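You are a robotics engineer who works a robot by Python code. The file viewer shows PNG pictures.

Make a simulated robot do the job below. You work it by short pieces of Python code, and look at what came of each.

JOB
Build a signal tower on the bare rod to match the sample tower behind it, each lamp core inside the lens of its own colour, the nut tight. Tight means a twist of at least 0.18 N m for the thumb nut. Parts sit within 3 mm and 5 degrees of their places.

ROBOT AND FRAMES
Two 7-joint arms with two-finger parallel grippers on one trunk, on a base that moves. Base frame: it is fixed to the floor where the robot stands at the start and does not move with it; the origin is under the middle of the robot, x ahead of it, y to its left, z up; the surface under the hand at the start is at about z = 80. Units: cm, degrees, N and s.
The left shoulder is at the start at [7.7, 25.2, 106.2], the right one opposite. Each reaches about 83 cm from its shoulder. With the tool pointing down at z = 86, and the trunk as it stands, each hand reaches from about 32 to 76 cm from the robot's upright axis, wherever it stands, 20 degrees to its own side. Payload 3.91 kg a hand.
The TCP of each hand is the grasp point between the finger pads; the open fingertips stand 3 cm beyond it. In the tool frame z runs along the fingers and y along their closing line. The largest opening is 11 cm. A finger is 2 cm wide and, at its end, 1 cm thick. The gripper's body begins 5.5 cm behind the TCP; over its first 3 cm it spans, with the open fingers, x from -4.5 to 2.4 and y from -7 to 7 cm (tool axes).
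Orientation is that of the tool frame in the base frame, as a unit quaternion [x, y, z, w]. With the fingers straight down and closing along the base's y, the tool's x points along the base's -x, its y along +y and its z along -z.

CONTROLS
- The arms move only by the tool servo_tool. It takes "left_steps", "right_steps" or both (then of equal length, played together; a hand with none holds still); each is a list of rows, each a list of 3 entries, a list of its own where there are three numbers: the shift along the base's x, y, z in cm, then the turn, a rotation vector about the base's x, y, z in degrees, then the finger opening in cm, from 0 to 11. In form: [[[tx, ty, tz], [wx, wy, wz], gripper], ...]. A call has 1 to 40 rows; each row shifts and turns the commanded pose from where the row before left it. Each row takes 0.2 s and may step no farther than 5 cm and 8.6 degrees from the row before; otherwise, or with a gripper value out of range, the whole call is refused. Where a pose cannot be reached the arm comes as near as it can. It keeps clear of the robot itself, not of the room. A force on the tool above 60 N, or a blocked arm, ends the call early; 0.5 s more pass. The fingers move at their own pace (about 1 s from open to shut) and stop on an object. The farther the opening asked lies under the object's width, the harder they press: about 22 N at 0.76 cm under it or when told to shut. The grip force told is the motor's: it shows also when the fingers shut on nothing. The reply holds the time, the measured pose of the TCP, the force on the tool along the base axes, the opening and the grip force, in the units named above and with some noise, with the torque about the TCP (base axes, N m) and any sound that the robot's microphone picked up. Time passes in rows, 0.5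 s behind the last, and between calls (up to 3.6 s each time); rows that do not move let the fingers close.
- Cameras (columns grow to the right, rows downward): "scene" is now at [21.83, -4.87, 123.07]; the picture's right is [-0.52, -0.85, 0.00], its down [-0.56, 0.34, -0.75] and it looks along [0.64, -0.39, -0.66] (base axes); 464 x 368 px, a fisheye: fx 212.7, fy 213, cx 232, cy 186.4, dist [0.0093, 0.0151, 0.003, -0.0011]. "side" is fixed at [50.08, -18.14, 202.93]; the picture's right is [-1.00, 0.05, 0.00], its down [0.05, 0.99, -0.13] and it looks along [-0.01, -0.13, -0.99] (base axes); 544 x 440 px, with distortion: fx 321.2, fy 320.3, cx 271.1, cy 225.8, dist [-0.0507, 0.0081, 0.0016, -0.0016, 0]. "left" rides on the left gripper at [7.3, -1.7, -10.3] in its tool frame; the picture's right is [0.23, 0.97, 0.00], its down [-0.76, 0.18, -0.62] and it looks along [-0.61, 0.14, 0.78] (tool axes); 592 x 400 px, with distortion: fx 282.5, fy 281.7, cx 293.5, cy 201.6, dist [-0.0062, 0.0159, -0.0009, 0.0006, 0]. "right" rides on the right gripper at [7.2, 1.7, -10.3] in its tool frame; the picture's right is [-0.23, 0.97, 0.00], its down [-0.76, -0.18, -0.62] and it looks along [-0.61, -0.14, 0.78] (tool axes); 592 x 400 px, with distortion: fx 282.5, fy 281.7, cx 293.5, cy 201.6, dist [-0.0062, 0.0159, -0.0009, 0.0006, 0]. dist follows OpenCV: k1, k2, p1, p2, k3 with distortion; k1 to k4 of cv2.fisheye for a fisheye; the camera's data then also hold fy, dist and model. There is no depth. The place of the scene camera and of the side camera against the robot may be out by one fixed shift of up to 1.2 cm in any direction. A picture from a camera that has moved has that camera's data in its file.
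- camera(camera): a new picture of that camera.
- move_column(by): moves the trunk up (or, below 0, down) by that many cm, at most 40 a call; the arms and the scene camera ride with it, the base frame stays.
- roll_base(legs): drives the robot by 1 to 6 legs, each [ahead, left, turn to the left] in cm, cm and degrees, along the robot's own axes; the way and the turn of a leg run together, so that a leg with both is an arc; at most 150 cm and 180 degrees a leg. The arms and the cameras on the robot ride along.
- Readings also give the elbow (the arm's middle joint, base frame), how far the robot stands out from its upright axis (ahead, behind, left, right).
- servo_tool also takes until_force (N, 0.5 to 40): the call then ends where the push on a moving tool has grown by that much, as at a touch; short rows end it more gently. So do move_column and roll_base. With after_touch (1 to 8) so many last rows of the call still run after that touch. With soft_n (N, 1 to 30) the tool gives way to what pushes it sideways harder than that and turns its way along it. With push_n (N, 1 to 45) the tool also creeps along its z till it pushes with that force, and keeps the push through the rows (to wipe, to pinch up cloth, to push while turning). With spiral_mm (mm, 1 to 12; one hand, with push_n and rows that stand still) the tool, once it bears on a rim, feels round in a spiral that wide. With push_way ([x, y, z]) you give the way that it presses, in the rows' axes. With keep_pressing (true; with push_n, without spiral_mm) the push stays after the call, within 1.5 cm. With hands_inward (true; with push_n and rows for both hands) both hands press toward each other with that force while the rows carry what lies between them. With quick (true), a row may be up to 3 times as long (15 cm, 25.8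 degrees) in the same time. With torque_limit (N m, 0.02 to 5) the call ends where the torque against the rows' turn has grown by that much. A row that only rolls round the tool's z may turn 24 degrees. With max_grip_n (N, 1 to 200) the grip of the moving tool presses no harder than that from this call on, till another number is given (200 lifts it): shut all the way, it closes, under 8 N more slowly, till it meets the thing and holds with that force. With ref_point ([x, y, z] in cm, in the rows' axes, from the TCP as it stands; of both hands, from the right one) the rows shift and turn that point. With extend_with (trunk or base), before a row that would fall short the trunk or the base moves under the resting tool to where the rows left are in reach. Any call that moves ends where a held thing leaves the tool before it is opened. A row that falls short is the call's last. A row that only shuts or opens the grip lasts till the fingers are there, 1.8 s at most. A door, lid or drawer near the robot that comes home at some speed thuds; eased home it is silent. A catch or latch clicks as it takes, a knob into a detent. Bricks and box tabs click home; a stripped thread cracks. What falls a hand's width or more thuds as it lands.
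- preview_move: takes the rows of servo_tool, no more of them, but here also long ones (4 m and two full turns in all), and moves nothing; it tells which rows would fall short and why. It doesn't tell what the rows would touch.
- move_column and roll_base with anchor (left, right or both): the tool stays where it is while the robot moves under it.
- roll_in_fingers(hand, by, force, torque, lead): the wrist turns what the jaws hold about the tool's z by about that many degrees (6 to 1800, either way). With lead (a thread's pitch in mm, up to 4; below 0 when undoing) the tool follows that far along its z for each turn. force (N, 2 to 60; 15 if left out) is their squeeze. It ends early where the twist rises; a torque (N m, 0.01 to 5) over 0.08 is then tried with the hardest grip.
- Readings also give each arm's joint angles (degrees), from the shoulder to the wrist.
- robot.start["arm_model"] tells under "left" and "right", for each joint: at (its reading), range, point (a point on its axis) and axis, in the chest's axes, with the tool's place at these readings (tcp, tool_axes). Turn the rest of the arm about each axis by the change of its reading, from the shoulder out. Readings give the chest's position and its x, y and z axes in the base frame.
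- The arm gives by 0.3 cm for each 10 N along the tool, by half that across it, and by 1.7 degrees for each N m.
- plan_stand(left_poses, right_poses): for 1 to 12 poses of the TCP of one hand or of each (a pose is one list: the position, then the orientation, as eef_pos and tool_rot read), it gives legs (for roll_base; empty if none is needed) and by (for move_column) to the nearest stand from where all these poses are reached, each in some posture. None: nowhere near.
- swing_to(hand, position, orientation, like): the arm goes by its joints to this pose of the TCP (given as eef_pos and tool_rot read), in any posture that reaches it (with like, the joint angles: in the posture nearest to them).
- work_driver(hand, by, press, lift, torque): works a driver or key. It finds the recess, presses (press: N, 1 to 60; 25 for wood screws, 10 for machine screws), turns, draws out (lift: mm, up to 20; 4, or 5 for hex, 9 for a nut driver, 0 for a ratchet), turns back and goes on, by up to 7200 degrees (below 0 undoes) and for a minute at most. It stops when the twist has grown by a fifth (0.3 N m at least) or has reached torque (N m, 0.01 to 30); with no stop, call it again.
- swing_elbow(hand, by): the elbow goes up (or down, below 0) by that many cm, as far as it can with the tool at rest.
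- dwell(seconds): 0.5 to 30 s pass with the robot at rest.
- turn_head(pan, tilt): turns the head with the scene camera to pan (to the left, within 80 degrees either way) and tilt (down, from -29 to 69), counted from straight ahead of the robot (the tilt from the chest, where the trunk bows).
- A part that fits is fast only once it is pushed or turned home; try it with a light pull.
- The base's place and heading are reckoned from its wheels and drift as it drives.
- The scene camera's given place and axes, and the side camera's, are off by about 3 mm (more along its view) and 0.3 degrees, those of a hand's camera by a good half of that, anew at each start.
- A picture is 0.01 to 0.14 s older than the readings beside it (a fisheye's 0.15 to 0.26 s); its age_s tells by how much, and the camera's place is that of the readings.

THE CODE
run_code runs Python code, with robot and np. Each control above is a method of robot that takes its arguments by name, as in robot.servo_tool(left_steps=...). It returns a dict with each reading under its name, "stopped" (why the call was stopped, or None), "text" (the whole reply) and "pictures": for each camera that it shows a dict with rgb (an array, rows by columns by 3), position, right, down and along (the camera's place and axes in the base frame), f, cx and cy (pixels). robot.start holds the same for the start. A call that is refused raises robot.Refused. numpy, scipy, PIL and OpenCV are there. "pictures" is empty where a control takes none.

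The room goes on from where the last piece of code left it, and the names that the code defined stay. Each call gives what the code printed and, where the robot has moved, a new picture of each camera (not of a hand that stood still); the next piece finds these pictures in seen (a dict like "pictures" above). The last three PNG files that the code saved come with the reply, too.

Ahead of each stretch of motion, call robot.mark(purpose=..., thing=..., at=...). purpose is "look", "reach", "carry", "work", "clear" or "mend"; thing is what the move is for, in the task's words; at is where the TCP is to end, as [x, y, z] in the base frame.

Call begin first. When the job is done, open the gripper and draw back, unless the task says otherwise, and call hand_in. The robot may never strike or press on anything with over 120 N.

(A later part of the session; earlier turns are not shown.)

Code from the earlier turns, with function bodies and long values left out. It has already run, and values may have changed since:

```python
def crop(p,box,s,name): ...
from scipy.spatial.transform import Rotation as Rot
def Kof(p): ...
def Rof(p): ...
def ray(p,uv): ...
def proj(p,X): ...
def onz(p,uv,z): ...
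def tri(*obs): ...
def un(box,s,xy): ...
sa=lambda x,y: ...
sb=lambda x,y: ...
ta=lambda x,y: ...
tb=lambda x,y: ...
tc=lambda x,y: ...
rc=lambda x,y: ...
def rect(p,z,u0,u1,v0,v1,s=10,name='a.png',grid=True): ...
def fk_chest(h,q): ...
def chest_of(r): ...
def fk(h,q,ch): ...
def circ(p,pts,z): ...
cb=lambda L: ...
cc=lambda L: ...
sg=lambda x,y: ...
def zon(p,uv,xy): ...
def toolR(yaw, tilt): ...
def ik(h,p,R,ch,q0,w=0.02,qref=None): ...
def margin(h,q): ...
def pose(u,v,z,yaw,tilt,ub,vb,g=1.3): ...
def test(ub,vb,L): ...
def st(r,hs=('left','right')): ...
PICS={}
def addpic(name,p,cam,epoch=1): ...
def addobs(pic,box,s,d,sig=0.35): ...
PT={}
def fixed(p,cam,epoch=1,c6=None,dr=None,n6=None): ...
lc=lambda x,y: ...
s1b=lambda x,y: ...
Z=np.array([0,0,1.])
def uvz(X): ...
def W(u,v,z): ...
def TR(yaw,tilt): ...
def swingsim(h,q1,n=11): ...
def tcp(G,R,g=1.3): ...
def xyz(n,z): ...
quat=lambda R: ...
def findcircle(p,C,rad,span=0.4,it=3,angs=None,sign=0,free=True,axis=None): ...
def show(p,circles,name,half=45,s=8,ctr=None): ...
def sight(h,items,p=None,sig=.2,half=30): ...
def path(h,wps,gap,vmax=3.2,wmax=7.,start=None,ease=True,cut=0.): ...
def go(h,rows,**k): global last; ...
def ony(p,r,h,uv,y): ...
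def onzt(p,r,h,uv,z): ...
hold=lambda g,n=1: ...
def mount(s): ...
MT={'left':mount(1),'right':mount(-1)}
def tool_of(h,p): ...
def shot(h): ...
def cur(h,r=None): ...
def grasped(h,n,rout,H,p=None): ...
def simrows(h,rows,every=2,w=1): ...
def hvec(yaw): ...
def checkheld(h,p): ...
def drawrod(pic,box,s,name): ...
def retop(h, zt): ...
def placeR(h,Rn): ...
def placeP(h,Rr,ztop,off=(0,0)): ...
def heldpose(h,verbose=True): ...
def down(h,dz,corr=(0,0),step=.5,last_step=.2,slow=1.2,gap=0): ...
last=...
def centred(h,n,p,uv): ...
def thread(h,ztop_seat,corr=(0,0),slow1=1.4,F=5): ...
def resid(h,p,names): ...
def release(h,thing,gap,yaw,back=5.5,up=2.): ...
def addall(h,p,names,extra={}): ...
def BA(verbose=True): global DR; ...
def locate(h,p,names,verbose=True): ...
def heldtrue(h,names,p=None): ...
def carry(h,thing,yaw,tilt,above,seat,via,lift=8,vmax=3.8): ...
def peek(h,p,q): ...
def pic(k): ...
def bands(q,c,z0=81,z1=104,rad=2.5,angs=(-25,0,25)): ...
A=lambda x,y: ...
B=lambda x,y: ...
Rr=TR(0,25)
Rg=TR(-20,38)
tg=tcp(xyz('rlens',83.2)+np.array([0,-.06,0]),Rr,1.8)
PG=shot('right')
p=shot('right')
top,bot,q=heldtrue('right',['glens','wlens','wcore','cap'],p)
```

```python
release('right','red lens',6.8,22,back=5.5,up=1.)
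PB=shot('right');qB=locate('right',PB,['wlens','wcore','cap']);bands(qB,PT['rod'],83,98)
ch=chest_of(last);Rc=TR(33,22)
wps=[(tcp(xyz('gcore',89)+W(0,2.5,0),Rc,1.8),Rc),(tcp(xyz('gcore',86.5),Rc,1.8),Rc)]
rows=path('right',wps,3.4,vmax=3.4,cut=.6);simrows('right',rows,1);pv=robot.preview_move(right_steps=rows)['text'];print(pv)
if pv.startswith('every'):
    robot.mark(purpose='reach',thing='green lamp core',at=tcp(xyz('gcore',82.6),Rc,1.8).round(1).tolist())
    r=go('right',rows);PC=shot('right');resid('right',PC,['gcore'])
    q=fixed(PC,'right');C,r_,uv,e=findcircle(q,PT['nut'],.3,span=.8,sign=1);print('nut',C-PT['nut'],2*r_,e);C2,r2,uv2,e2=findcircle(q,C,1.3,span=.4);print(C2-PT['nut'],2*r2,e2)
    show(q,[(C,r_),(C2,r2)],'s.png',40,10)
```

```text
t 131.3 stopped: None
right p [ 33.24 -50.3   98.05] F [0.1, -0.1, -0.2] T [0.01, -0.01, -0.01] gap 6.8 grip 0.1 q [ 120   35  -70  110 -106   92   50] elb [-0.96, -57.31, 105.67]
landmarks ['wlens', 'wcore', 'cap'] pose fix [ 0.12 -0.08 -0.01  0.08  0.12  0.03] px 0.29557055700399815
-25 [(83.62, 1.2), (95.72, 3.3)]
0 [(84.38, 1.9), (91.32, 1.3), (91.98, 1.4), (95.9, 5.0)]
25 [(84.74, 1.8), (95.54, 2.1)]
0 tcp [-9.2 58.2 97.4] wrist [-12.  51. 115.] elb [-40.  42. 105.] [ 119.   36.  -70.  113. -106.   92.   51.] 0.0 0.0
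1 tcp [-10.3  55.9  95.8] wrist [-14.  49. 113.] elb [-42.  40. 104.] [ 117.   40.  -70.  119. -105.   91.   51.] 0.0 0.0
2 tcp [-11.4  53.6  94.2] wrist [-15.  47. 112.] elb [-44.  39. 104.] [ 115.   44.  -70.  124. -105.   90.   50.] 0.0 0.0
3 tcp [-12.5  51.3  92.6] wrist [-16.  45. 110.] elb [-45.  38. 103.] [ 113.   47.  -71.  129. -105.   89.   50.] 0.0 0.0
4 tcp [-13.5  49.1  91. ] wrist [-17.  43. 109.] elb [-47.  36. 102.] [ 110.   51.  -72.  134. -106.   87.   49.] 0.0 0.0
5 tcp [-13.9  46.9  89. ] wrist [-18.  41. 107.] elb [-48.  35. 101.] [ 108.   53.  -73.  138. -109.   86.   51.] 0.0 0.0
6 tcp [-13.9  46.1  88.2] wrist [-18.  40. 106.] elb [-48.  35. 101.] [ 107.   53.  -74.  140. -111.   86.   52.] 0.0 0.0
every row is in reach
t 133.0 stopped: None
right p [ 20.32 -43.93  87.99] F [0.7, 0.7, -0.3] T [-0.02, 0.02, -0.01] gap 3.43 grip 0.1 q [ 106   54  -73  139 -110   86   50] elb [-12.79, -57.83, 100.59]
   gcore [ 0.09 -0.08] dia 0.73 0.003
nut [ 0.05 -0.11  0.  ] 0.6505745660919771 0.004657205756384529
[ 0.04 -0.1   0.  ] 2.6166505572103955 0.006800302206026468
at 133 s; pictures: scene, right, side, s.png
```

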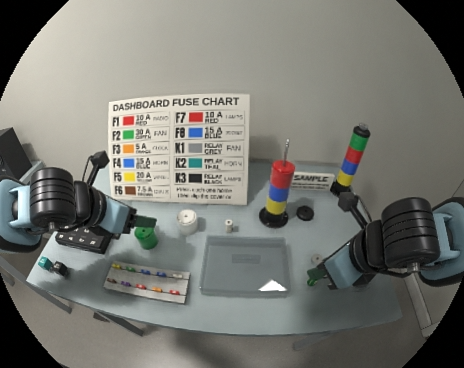

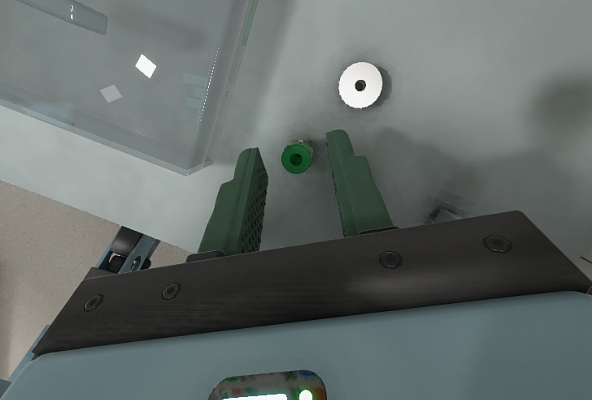

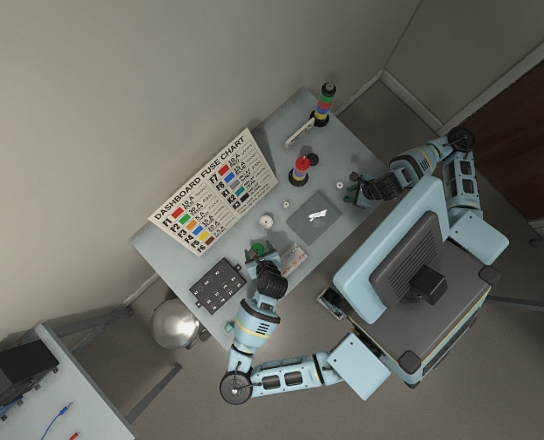

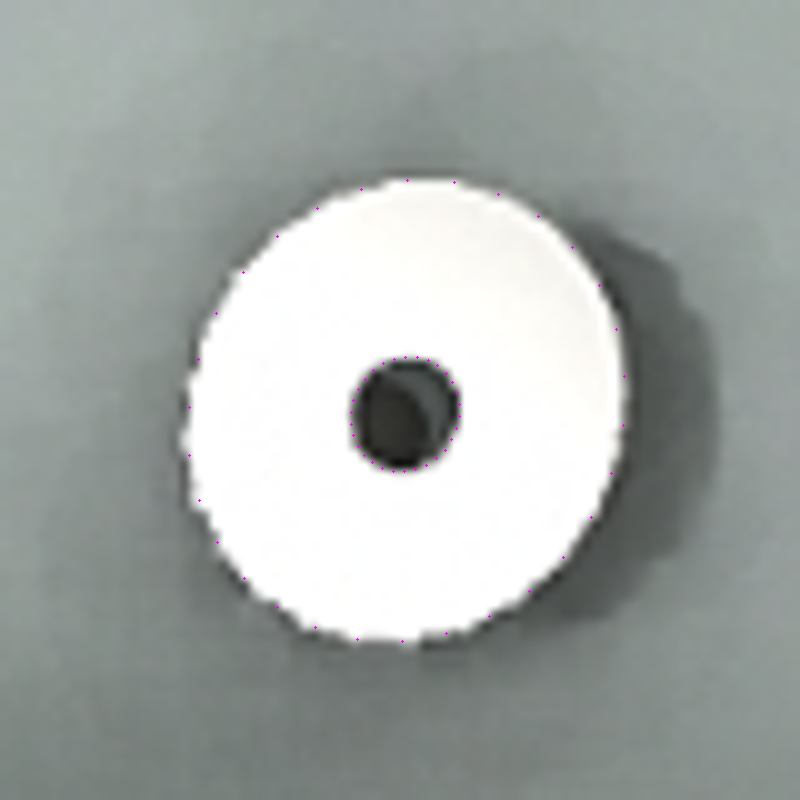

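```python
tg=tcp(xyz('gcore',82.7)+np.array([.07,-.07,0]),Rc,1.8)
r=go('right',path('right',[(tg,Rc)],3.4,vmax=1.6)+hold(3.4)+hold(0))
print('err',cur('right')[0]-tg,Rot.from_matrix(cur('right')[1]@Rc.T).as_rotvec(degrees=True))
PG=shot('right');grasped('right','gcore',.9,3.45,PG)
```

```text
t 134.7 stopped: None
right p [ 20.46 -43.64  84.41] F [-0.5, -1.1, 0.1] T [0.02, 0.0, -0.03] gap 1.67 grip 21.4 q [ 101   54  -76  139 -118   83   51] elb [-13.09, -57.34, 98.77]
err [0.02 0.1  0.16] [-0.42  0.02  0.12]
hole [-0.01  0.06  0.  ] 0.785 [294.22 171.42] 0.006 | rim [0.02 0.05 0.  ] 1.809 0.01
{'n': 'gcore', 'top': array([ 0.15, -0.01,  1.14]), 'up': array([ 0.38,  0.01, -0.93]), 'H': 3.45, 'uv': array([294.22, 171.42]), 'rout': 0.9, 'dout': np.float64(1.8088796799266327)}
at 135 s; pictures: scene, right, side, s.png
```

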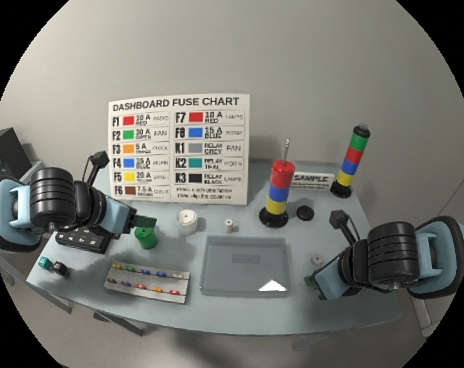

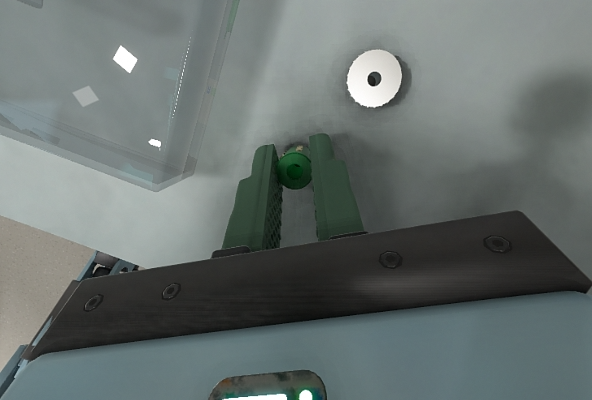

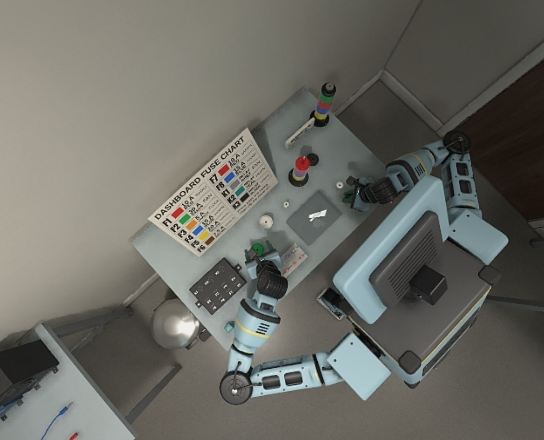

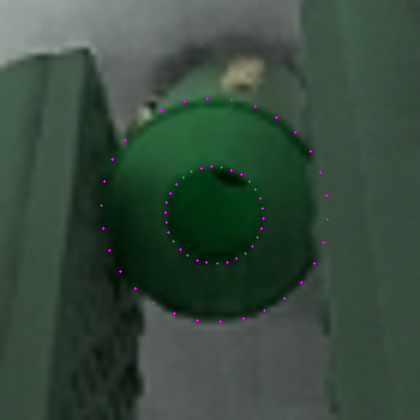

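```python
r=carry('right','green lamp core',25,22,3.45+.7,100.5,[(tcp(W(-10.5,57,105),TR(28,22),1.8),TR(28,22))],lift=4.5,vmax=3.8)
p=shot('right');checkheld('right',p);top,bot,q=heldtrue('right',['glens','wlens','wcore','cap'],p)
print('reading-camera',np.array(last['right_eef_pos'])-tool_of('right',p)[0])
q2=dict(q);q2['rgb']=np.clip(255*(q['rgb']/255.)**.6,0,255).astype(np.uint8)
show(q2,[(top,.35),(bot,.9),(xyz('rod',96.75),2.5),(xyz('rod',97.1),2.0)],'s.png',42,12,ctr=(298,155))
```

```text
15 every row is in reach
t 138.1 stopped: None
right p [ 38.55 -52.97 108.45] F [0.3, -0.4, -0.1] T [-0.01, 0.01, -0.01] gap 1.67 grip 21.5 q [131  23 -67  84 -98  99  35] elb [5.09, -55.38, 112.24]
top-rod [-0.07  0.03] z 107.43 | bottom-rod [-0.07  0.03] z 103.98 | lean [ 0.01 -0.13]
held hole moved [ 0.02 -0.05  0.  ] dia 0.844 [ 0.55 -0.91] 0.012
landmarks ['glens', 'wlens', 'wcore', 'cap'] pose fix [ 0.02 -0.02 -0.02  0.02 -0.02  0.06] px 0.16552286083347667
TRUE top-rod [-0.05 -0.  ] z 107.44 | bottom-rod [-0.05  0.01] z 103.99 | lean [-0.01 -0.12]
reading-camera [ 0.1  -0.18  0.02]
at 138 s; pictures: scene, right, side, s.png
```

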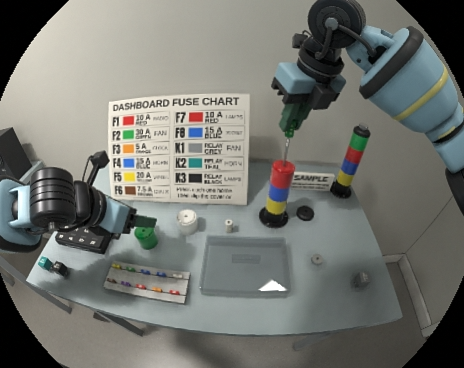

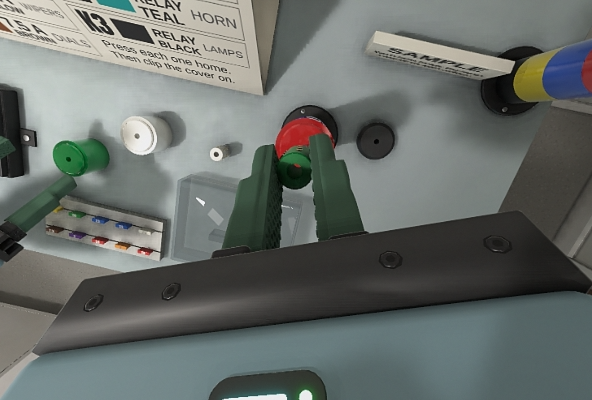

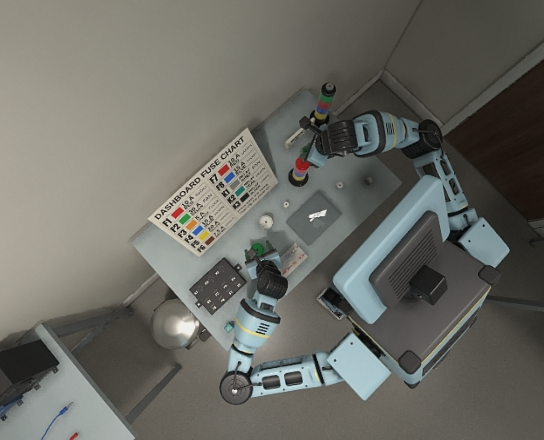

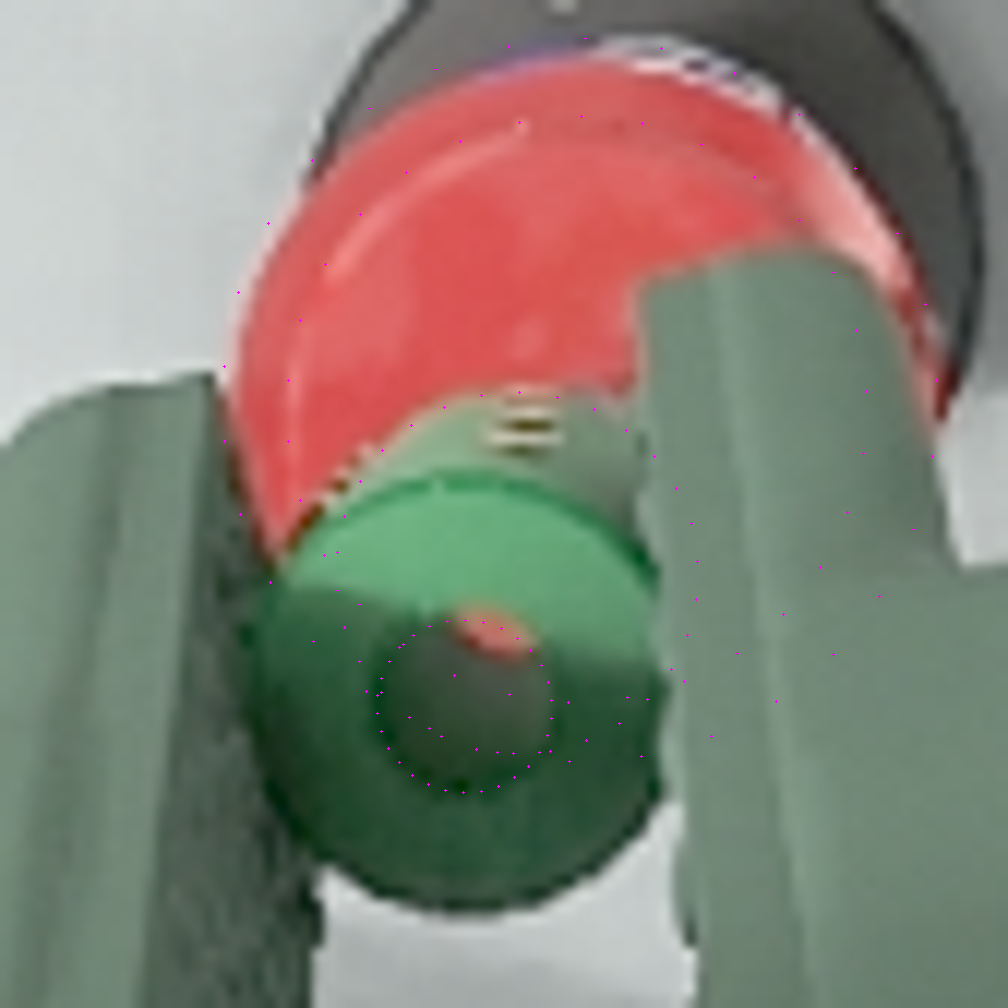

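```python
top,bot=thread('right',100.45,(.02,0),F=6)
```

```text
t 143.3 stopped: stopped in row 21 (right hand): the force on the tool changed by as much as was asked; the commanded pose now lies on the row's line, as far along as the tool got
right p [ 38.46 -52.91 101.33] F [-0.8, 2.1, 0.2] T [0.03, 0.0, 0.0] gap 1.65 grip 22.2 q [ 124   26  -71   90 -102   93   38] elb [3.87, -55.99, 108.33]
  > stopped in row 21 (right hand): the force on the tool changed by as much as was asked; the commanded pose now lies on the row's line, as far along as the tool got
top-rod [-0.06 -0.04] z 100.3 | bottom-rod [-0.06 -0.02] z 96.85 | lean [ 0.03 -0.27]
at 143 s; pictures: scene, right, side
```

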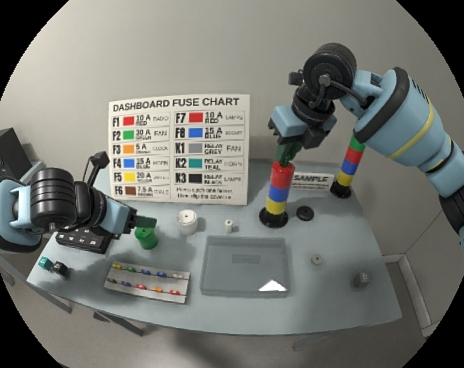

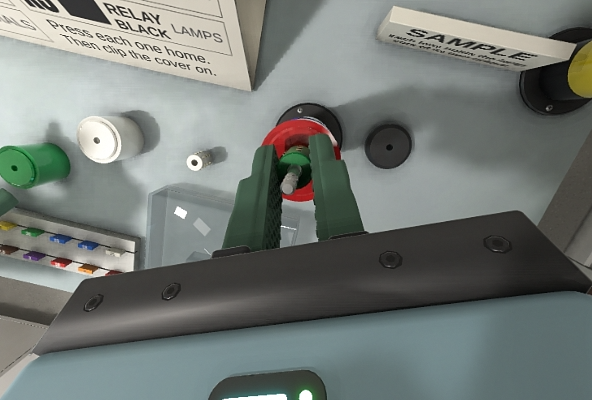

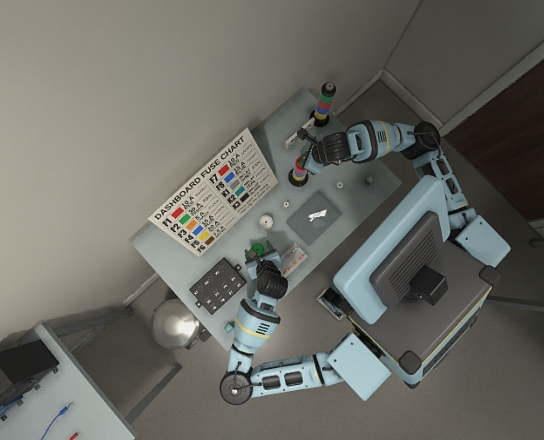

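```python
release('right','green lamp core',3.6,25,back=4.5,up=.5)
Rk=TR(50,12)
robot.mark(purpose='reach',thing='cap',at=tcp(xyz('cap',81),Rk,2.4).round(1).tolist())
r=go('right',path('right',[(tcp(W(-21,57.5,96),TR(45,14),2.4),TR(45,14))],6.8,vmax=3.6))
PK=shot('right');resid('right',PK,['cap','wcore'])
tg=tcp(xyz('glens',83.1)+np.array([0,.04,0]),Rg,1.5)
robot.mark(purpose='reach',thing='green lens',at=tg.round(1).tolist())
r=go('left',path('left',[(tg,Rg)],7,vmax=1.8)+hold(7)+hold(0))
print('err',cur('left')[0]-tg,Rot.from_matrix(cur('left')[1]@Rg.T).as_rotvec(degrees=True))
PG=shot('left');grasped('left','glens',2.0,4.5,PG)
```

```text
t 144.7 stopped: None
right p [ 34.42 -51.08 101.66] F [0.7, -0.5, 0.0] T [0.04, 0.02, 0.0] gap 3.54 grip 0.0 q [ 124   32  -69  101 -100   95   43] elb [0.63, -56.96, 108.2]
t 146.3 stopped: None
right p [ 22.05 -56.93  98.32] F [0.7, 0.3, 0.3] T [0.01, 0.0, -0.02] gap 6.78 grip 0.0 q [117  52 -65 109 -89  97  12] elb [-11.24, -58.26, 105.44]
t 148.8 stopped: None
left p [ 54.95 -23.65  84.28] F [-0.3, -0.4, 0.3] T [0.0, -0.01, 0.03] gap 4.79 grip 21.8 q [  98   64  -77  131 -133   65   52] elb [60.56, 16.52, 99.89]
err [ 0.05 -0.1  -0.05] [-0.03  0.12  0.16]
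hole [0.04 0.03 0.  ] 0.688 [295.64 165.47] 0.003 | rim [ 0.09 -0.02  0.  ] 3.991 0.01
{'n': 'glens', 'top': array([ 0.92, -0.02,  0.2 ]), 'up': array([ 0.62,  0.  , -0.79]), 'H': 4.5, 'uv': array([295.64, 165.47]), 'rout': 2.0, 'dout': np.float64(3.9909256356736007)}
at 149 s; pictures: scene, right, left, side, s.png
```

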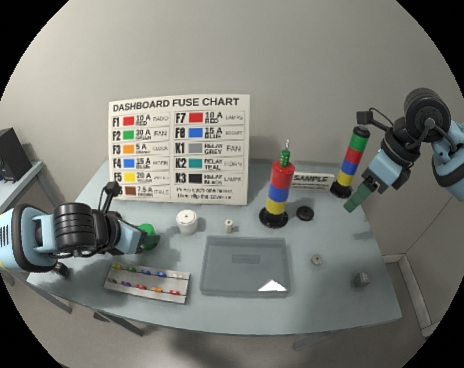

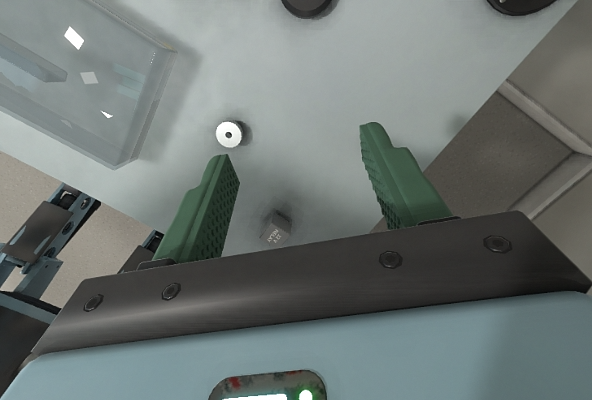

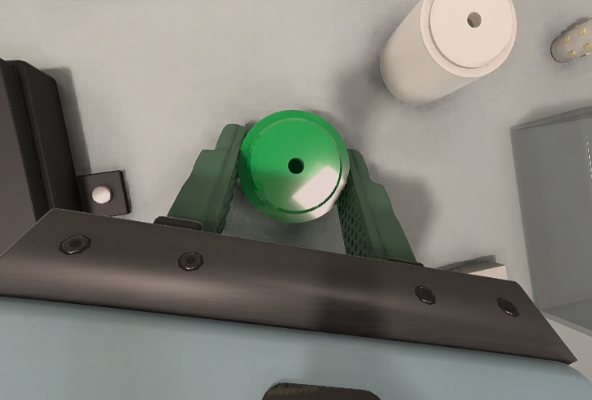

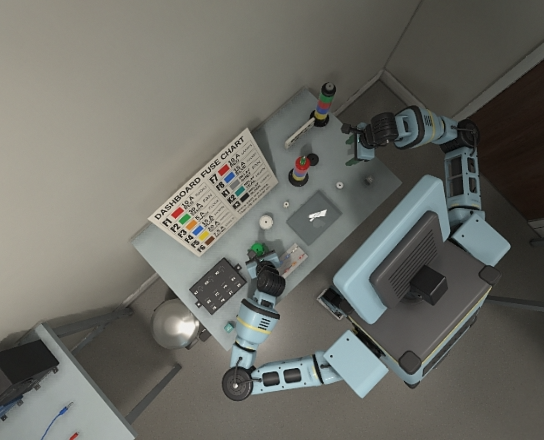

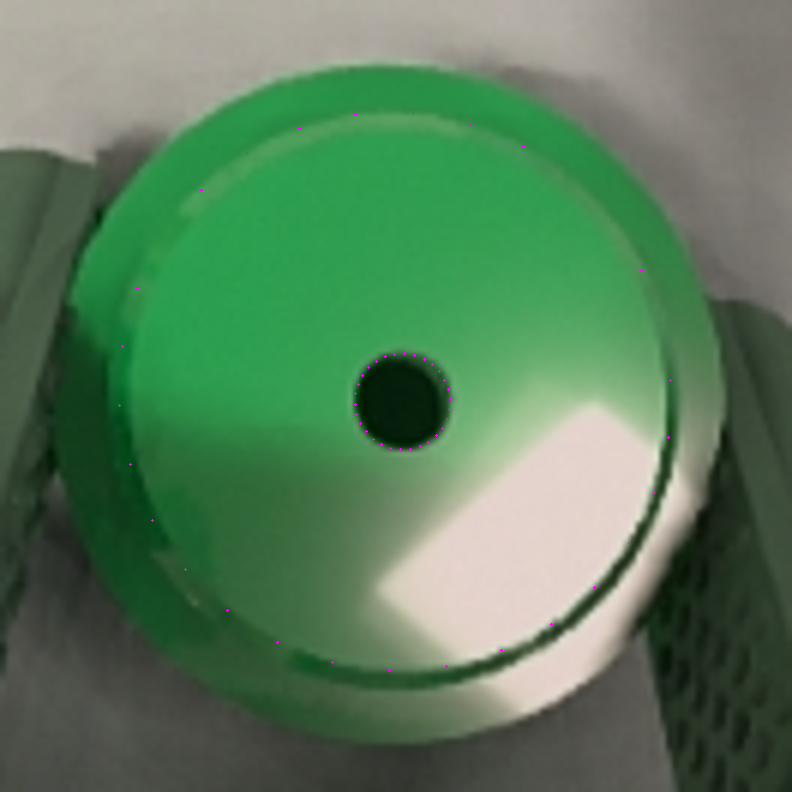

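```python
r=carry('left','green lens',-40,38,1.0,101.25,[(tcp(W(7,60,108),TR(-34,38),1.5),TR(-34,38))],lift=8,vmax=3.8)
p=shot('left');top,bot,q=heldtrue('left',['cap','wcore','wlens'],p)
print('reading-camera',np.array(last['left_eef_pos'])-tool_of('left',p)[0])
peek('left',p,q)
for d in ([1,0,0],[0,1,0]):print(proj(q,PT['rod']+.1*np.array(d))-proj(q,PT['rod']))
```

```text
19 every row is in reach
t 153.1 stopped: None
left p [ 39.06 -52.28 104.05] F [-0.1, -0.4, -0.2] T [-0.04, 0.01, 0.02] gap 4.79 grip 22.1 q [ 127    7  -74   82 -109   76   34] elb [52.1, -14.51, 109.73]
top-rod [-0.08 -0.05] z 104.46 | bottom-rod [-0.07 -0.06] z 99.96 | lean [-0.19  0.16]
landmarks ['cap'] pose fix [-0.03  0.    0.   -0.   -0.04 -0.01] px 0.09746532351698534
TRUE top-rod [-0.04 -0.04] z 104.45 | bottom-rod [-0.02 -0.05] z 99.95 | lean [-0.24  0.15]
reading-camera [ 0.14 -0.04  0.  ]
[[-2.07 -0.48]]
[[-0.45  2.08]]
at 153 s; pictures: scene, left, side, s.png
```

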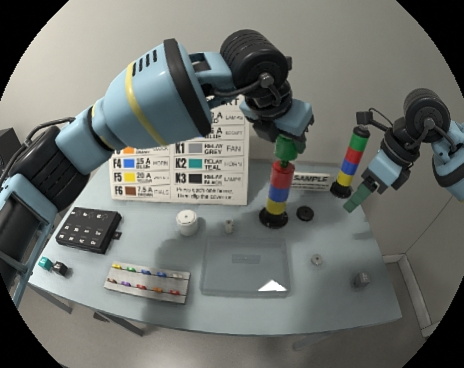

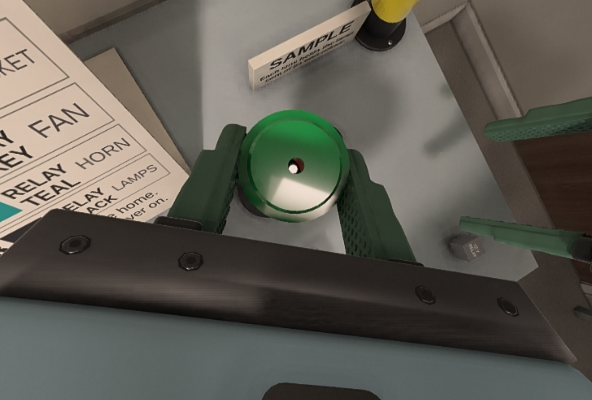

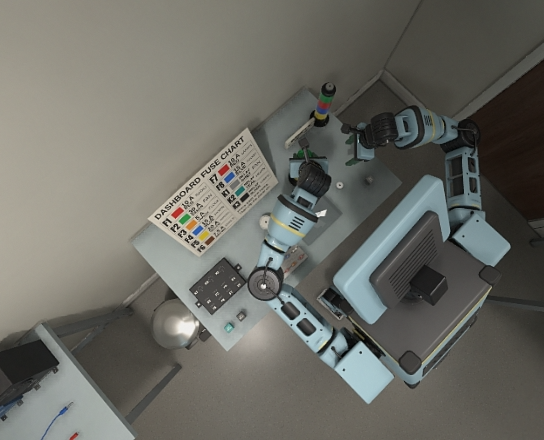

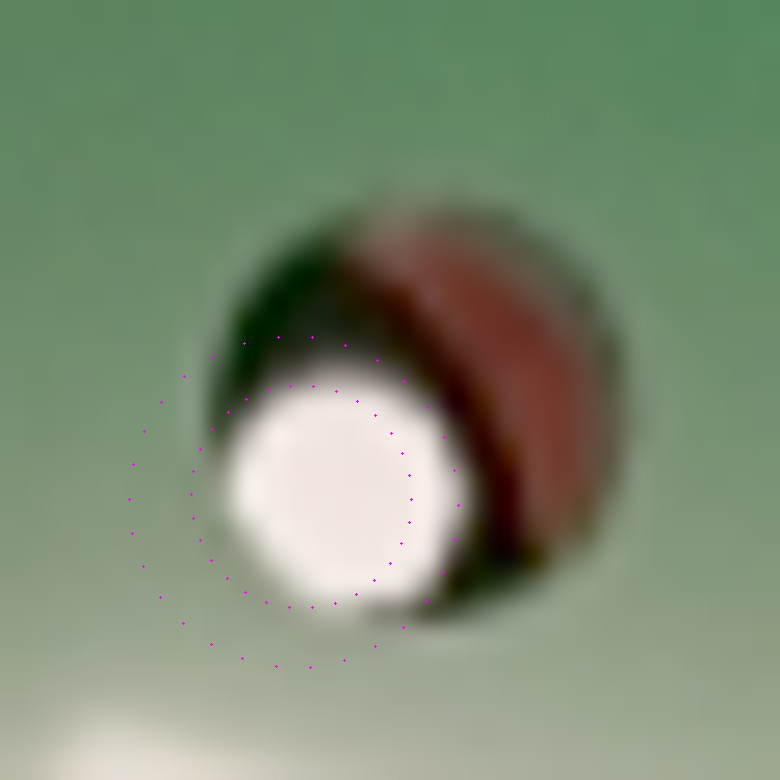

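```python
top,bot=thread('left',101.2,(-.03,.02),F=6)
p=shot('left');top,bot,q=heldtrue('left',['cap','wcore','wlens'],p)
```

```text
t 156.6 stopped: stopped in row 15 (left hand): the force on the tool changed by as much as was asked; the commanded pose now lies on the row's line, as far along as the tool got
left p [ 39.02 -52.16 100.87] F [-0.1, -0.4, 1.0] T [0.02, 0.02, 0.01] gap 4.79 grip 22.1 q [ 124    8  -75   84 -112   74   36] elb [52.61, -14.0, 107.71]
  > stopped in row 15 (left hand): the force on the tool changed by as much as was asked; the commanded pose now lies on the row's line, as far along as the tool got
top-rod [0.07 0.13] z 101.35 | bottom-rod [0.07 0.13] z 96.85 | lean [-0.09  0.01]
no landmarks
TRUE top-rod [0.07 0.13] z 101.35 | bottom-rod [0.07 0.13] z 96.85 | lean [-0.09  0.01]
at 157 s; pictures: scene, left, side
```

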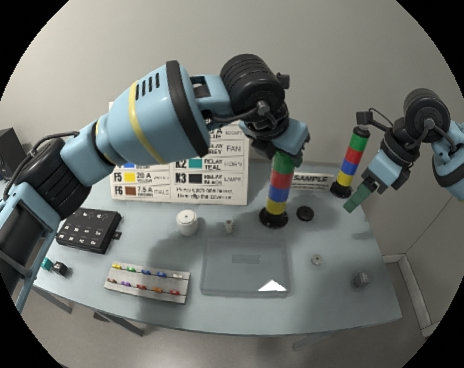

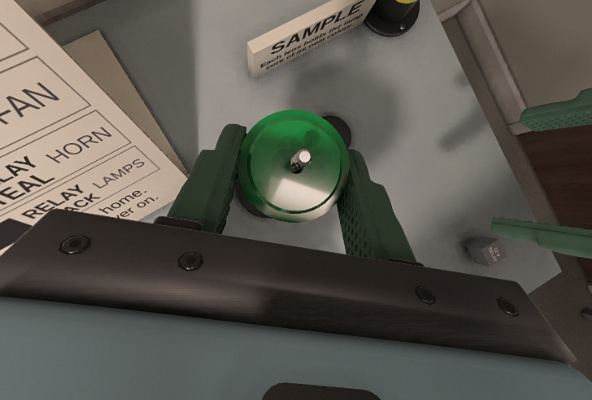

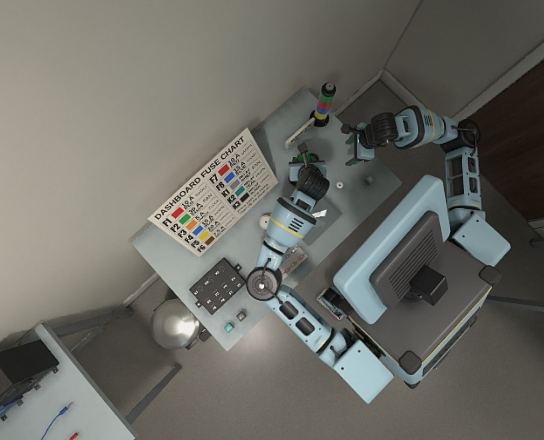

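```python
ch=chest_of(last);t0,R0=cur('left');Rv=TR(-45,72)
wpsL=[(t0-5.5*hvec(-40)+1*Z,R0),(xyz('rod',105.5)-18.5*hvec(-45),Rv)]
rowsL=hold(7)+path('left',wpsL,7,vmax=3.4,cut=.6);simrows('left',rowsL,1);print(robot.preview_move(left_steps=rowsL)['text'])
cp=dict(shot('left'));cp['position']=wpsL[-1][0]+Rv@MT['left'][0];Rcv=Rv@MT['left'][1];cp.update(right=Rcv[:,0],down=Rcv[:,1],along=Rcv[:,2]);print(proj(cp,[xyz('rod',z) for z in(105,102,92,84)]))
Rk=TR(50,12)
wps=[(tcp(xyz('cap',88)+W(-1.5,-1.5,0),Rk,2.4),Rk),(tcp(xyz('cap',81),Rk,2.4),Rk),(tcp(xyz('cap',101),Rk,2.4),Rk),(tcp(xyz('rod',106),TR(35,12),2.4),TR(35,12))]
rows=path('right',wps,6.8,vmax=4);simrows('right',rows,2);print(robot.preview_move(right_steps=rows)['text'])
bands(pic('R8'),PT['cap'],79.5,82,rad=2.5);crop(PG if False else PICS['R13']['p'],(70,140,150,225),12,'s.png')
```

```text
0 tcp [ -5.6  64.8 100.9] wrist [  2.  56. 116.] elb [ 30.  45. 108.] [ 124.    8.  -75.   84. -112.   74.   35.] 0.0 0.0
1 tcp [ -4.5  63.5 101.3] wrist [  3.  55. 116.] elb [ 31.  45. 108.] [ 124.   11.  -75.   89. -112.   75.   37.] 0.0 0.0
2 tcp [ -2.5  61.2 101.8] wrist [  5.  52. 117.] elb [ 34.  45. 108.] [ 124.   15.  -74.   96. -111.   77.   41.] 0.0 0.0
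3 tcp [ -0.7  59.4 102.5] wrist [  8.  50. 116.] elb [ 37.  44. 107.] [ 123.   20.  -73.  106. -115.   75.   44.] 0.0 0.0
4 tcp [  1.   57.8 103.2] wrist [ 11.  47. 115.] elb [ 40.  43. 106.] [ 120.   26.  -71.  114. -120.   72.   47.] 0.0 0.0
5 tcp [  2.7  56.2 103.9] wrist [ 13.  45. 114.] elb [ 43.  42. 105.] [ 118.   31.  -69.  122. -125.   68.   49.] 0.0 0.0
6 tcp [  4.4  54.7 104.5] wrist [ 16.  42. 113.] elb [ 45.  40. 103.] [ 114.   36.  -67.  129. -130.   65.   52.] 0.0 0.0
7 tcp [  6.1  53.1 105.2] wrist [ 19.  40. 112.] elb [ 48.  38. 102.] [ 111.   41.  -65.  135. -136.   60.   53.] 0.0 0.0
8 tcp [  6.8  52.5 105.5] wrist [ 20.  40. 111.] elb [ 49.  38. 101.] [ 109.   44.  -64.  137. -139.   58.   54.] 0.0 0.0
every row is in reach
[[308.07  12.7 ]
 [299.56  48.26]
 [280.11 129.24]
 [270.22 170.45]]
0 tcp [-20.6  58.4  96.9] wrist [-24.  55. 115.] elb [-46.  37. 105.] [117.  50. -67. 106. -90.  96.  10.] 0.0 0.0
2 tcp [-17.9  63.5  91.8] wrist [-21.  61. 110.] elb [-42.  40. 103.] [114.  41. -71.  93. -96.  91.   2.] 0.0 0.0
4 tcp [-16.   66.1  85.1] wrist [-19.  64. 104.] elb [-40.  41. 101.] [ 110.   36.  -75.   86. -100.   85.   -2.] 0.0 0.0
6 tcp [-15.7  66.5  89.2] wrist [-19.  64. 108.] elb [-39.  42. 103.] [113.  35. -73.  85. -98.  89.  -2.] 0.0 0.0
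8 tcp [-15.7  66.5  96.9] wrist [-19.  64. 115.] elb [-39.  42. 106.] [120.  34. -71.  82. -94.  96.  -2.] 0.0 0.0
10 tcp [-14.6  66.3 103.9] wrist [-18.  64. 123.] elb [-37.  43. 110.] [128.  30. -69.  77. -91. 102.   0.] 0.0 0.0
12 tcp [ -7.9  65.3 107.6] wrist [-10.  62. 126.] elb [-32.  44. 113.] [132.  21. -70.  74. -91. 104.  18.] 0.0 0.0
13 tcp [ -6.6  65.1 108.3] wrist [ -9.  62. 127.] elb [-30.  44. 114.] [134.  19. -70.  72. -91. 104.  21.] 0.0 0.0
every row is in reach
-25 [(80.16, 8.6), (81.06, 1.9)]
0 [(80.2, 8.0), (81.1, 1.7)]
25 [(79.62, 1.8), (80.2, 5.2)]
at 157 s; pictures: scene, side, s.png
```

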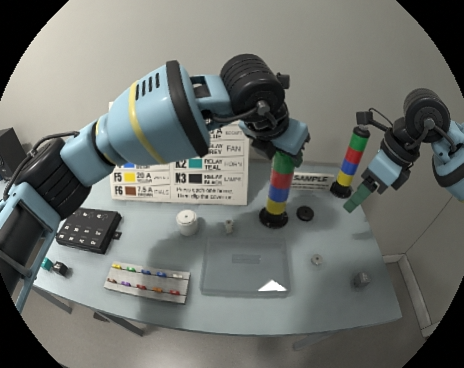

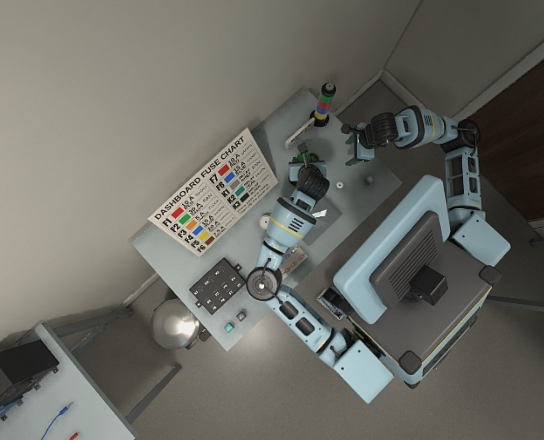

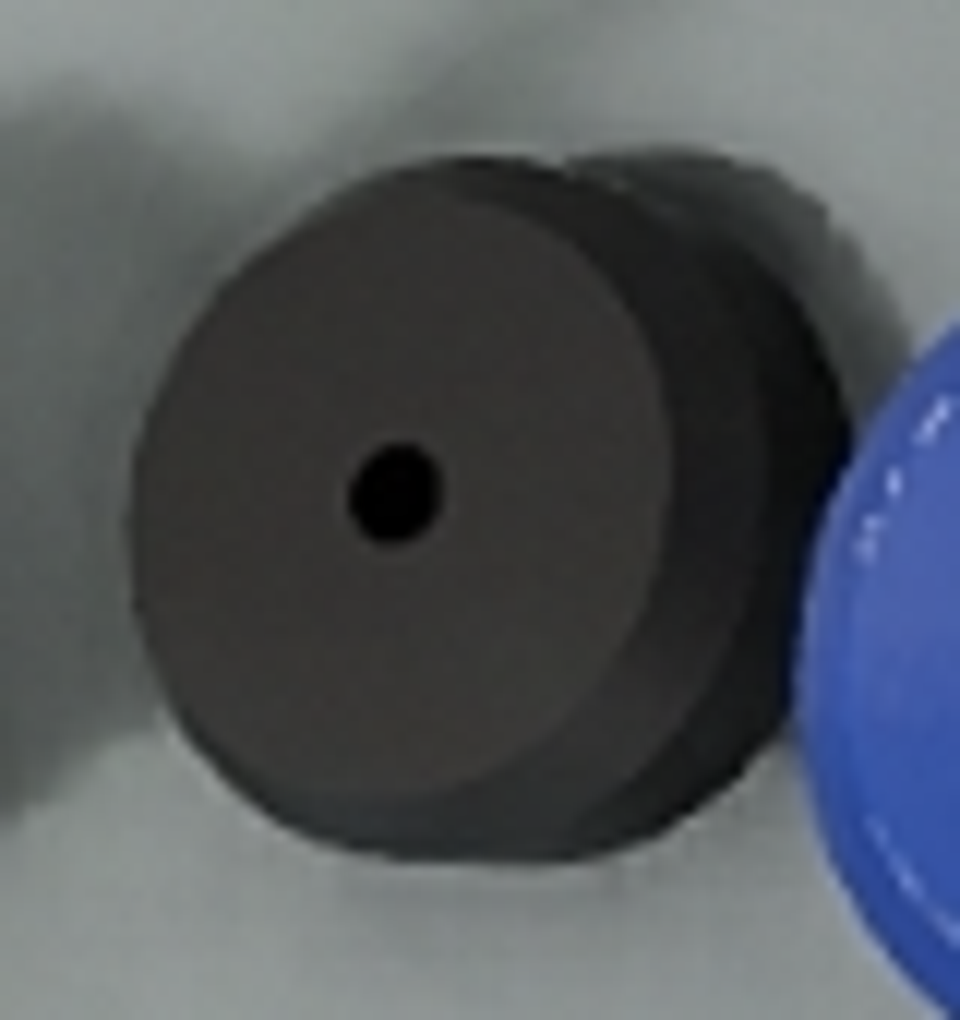

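```python
robot.mark(purpose='clear',thing='green lens',at=wpsL[-1][0].round(1).tolist())
r=go('left',rowsL)
PV=shot('left');qV=locate('left',PV,['cap','wcore']);bands(qV,PT['rod'],83,103,angs=(-15,0,15))
Gk=xyz('cap',81.15)+.35*hvec(50)
robot.mark(purpose='reach',thing='cap',at=tcp(Gk,Rk,2.4).round(1).tolist())
r=go('right',path('right',[(tcp(Gk+W(-1.5,-1.5,7),Rk,2.4),Rk),(tcp(Gk+Z*2.2,Rk,2.4),Rk)],6.6,vmax=3.2,cut=.6))
PK=shot('right');resid('right',PK,['cap']);print('err',cur('right')[0]-tcp(Gk+Z*2.2,Rk,2.4),np.array(last['right_eef_pos'])-tcp(Gk+Z*2.2,Rk,2.4))
crop(PV,(220,0,380,200),5,'s.png')
```

```text
t 159.1 stopped: None
left p [ 39.95 -34.63 105.41] F [0.1, 0.4, -0.3] T [-0.02, -0.02, 0.01] gap 7.0 grip 0.1 q [ 109   44  -65  137 -139   58   55] elb [61.22, 4.75, 101.68]
landmarks ['cap'] pose fix [ 0.01 -0.01 -0.    0.02  0.01  0.  ] px 0.04503556853902069
-15 [(84.0, 9.6), (88.26, 7.0), (92.48, 5.5), (96.64, 5.7), (99.38, 1.3), (101.24, 5.3)]
0 [(83.96, 8.3), (88.32, 6.7), (92.44, 5.9), (96.62, 6.0), (101.18, 16.9), (102.28, 5.9), (102.78, 16.0)]
15 [(84.0, 7.7), (88.34, 7.1), (92.46, 5.4), (96.62, 6.1), (99.54, 1.5), (101.22, 4.7)]
t 161.0 stopped: None
right p [ 32.97 -60.08  85.46] F [0.1, -0.6, 0.6] T [-0.02, -0.04, 0.01] gap 6.57 grip 0.0 q [ 109   34  -74   84 -101   86   -2] elb [-1.18, -57.27, 100.71]
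   cap [ 0.03 -0.1 ] dia 0.69 0.005
err [-0.   -0.08 -0.14] [-0.05 -0.14 -0.24]
at 161 s; pictures: scene, right, left, side, s.png
```

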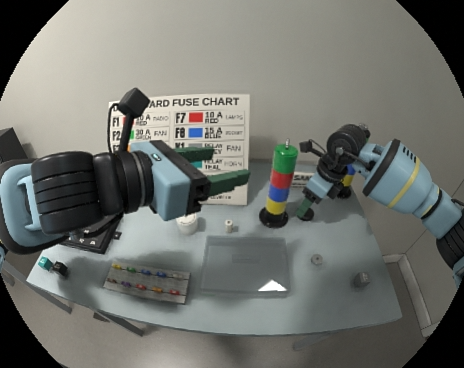

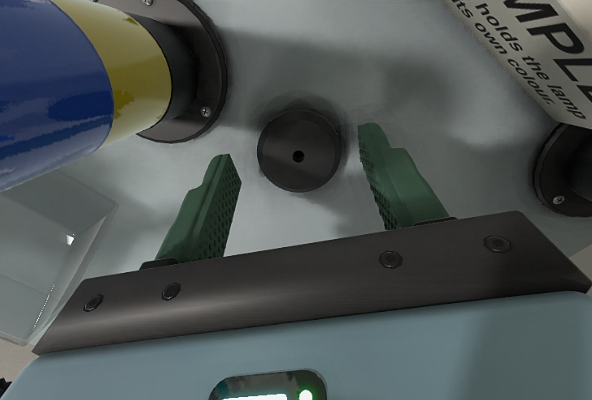

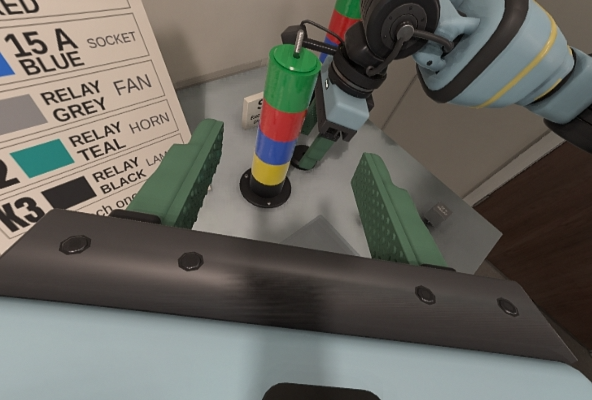

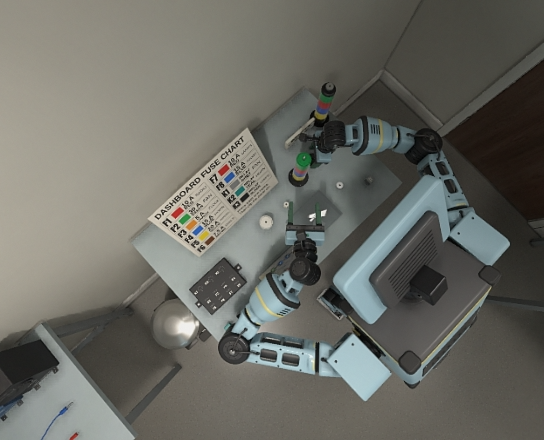

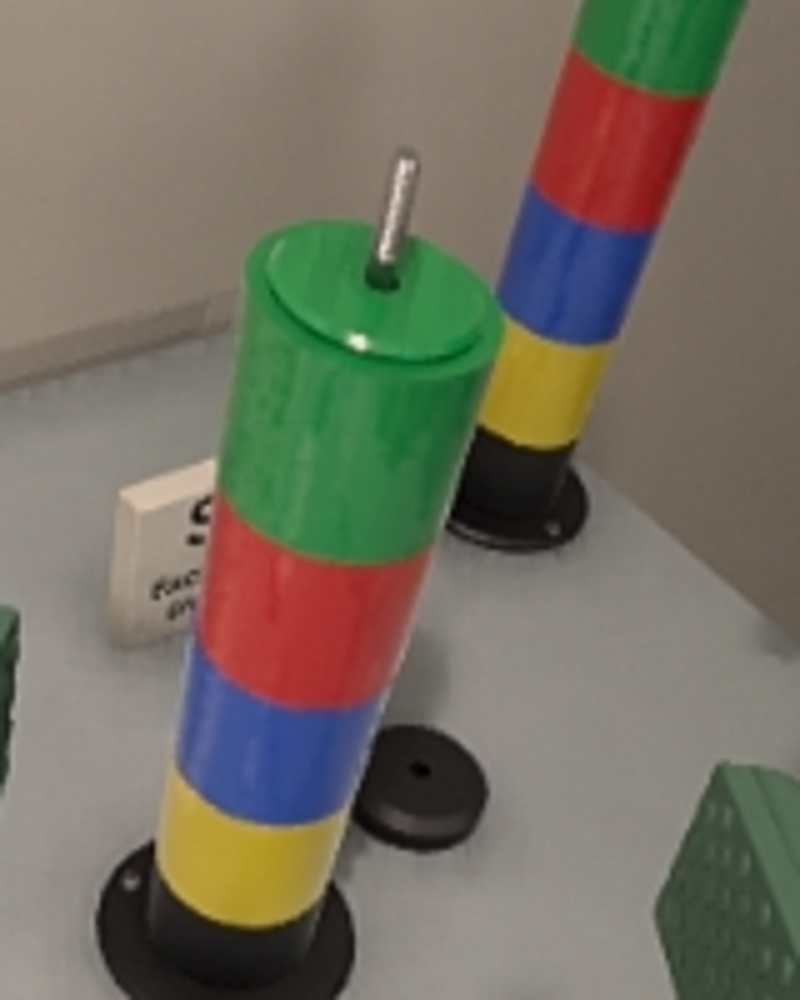

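```python
r=go('right',[[[.02,-.02,-.5],[0,0,0],6.6]]*2+[[[0,0,-.4],[0,0,0],6.6],[[0,0,-.35],[0,0,0],6.6],[[0,0,-.25],[0,0,0],6.6]],until_force=3)
if r['stopped']: r=go('right',[[[0,0,.1],[0,0,0],6.6]]+hold(0))
else: r=go('right',hold(0)+hold(0))
print('err',cur('right')[0]-tcp(Gk,Rk,2.4),np.array(last['right_eef_pos'])-tcp(Gk,Rk,2.4))
PG=shot('right');grasped('right','cap',2.05,1.3,PG)
crop(shot('left'),(270,110,360,190),10,'a.png')
```

```text
t 162.3 stopped: None
right p [ 32.98 -60.    83.54] F [0.6, 0.4, -0.1] T [-0.02, -0.02, 0.02] gap 6.57 grip 0.1 q [ 108   34  -74   84 -102   84   -2] elb [-1.23, -57.01, 99.47]
t 163.3 stopped: None
right p [ 32.97 -60.    83.52] F [-0.1, -0.7, -0.1] T [0.0, 0.01, 0.01] gap 4.88 grip 22.2 q [ 108   34  -74   84 -102   84   -2] elb [-1.57, -57.37, 99.39]
err [ 0.03 -0.04  0.04] [-0.05 -0.06  0.02]
hole [ 0.09 -0.04  0.  ] 0.694 [296.08 167.73] 0.004 | rim [ 0.09 -0.04  0.  ] 4.161 0.005
{'n': 'cap', 'top': array([-0.23,  0.  ,  2.07]), 'up': array([ 0.21, -0.  , -0.98]), 'H': 1.3, 'uv': array([296.08, 167.73]), 'rout': 2.05, 'dout': np.float64(4.161121670025177)}
at 163 s; pictures: scene, right, side, s.png, a.png
```

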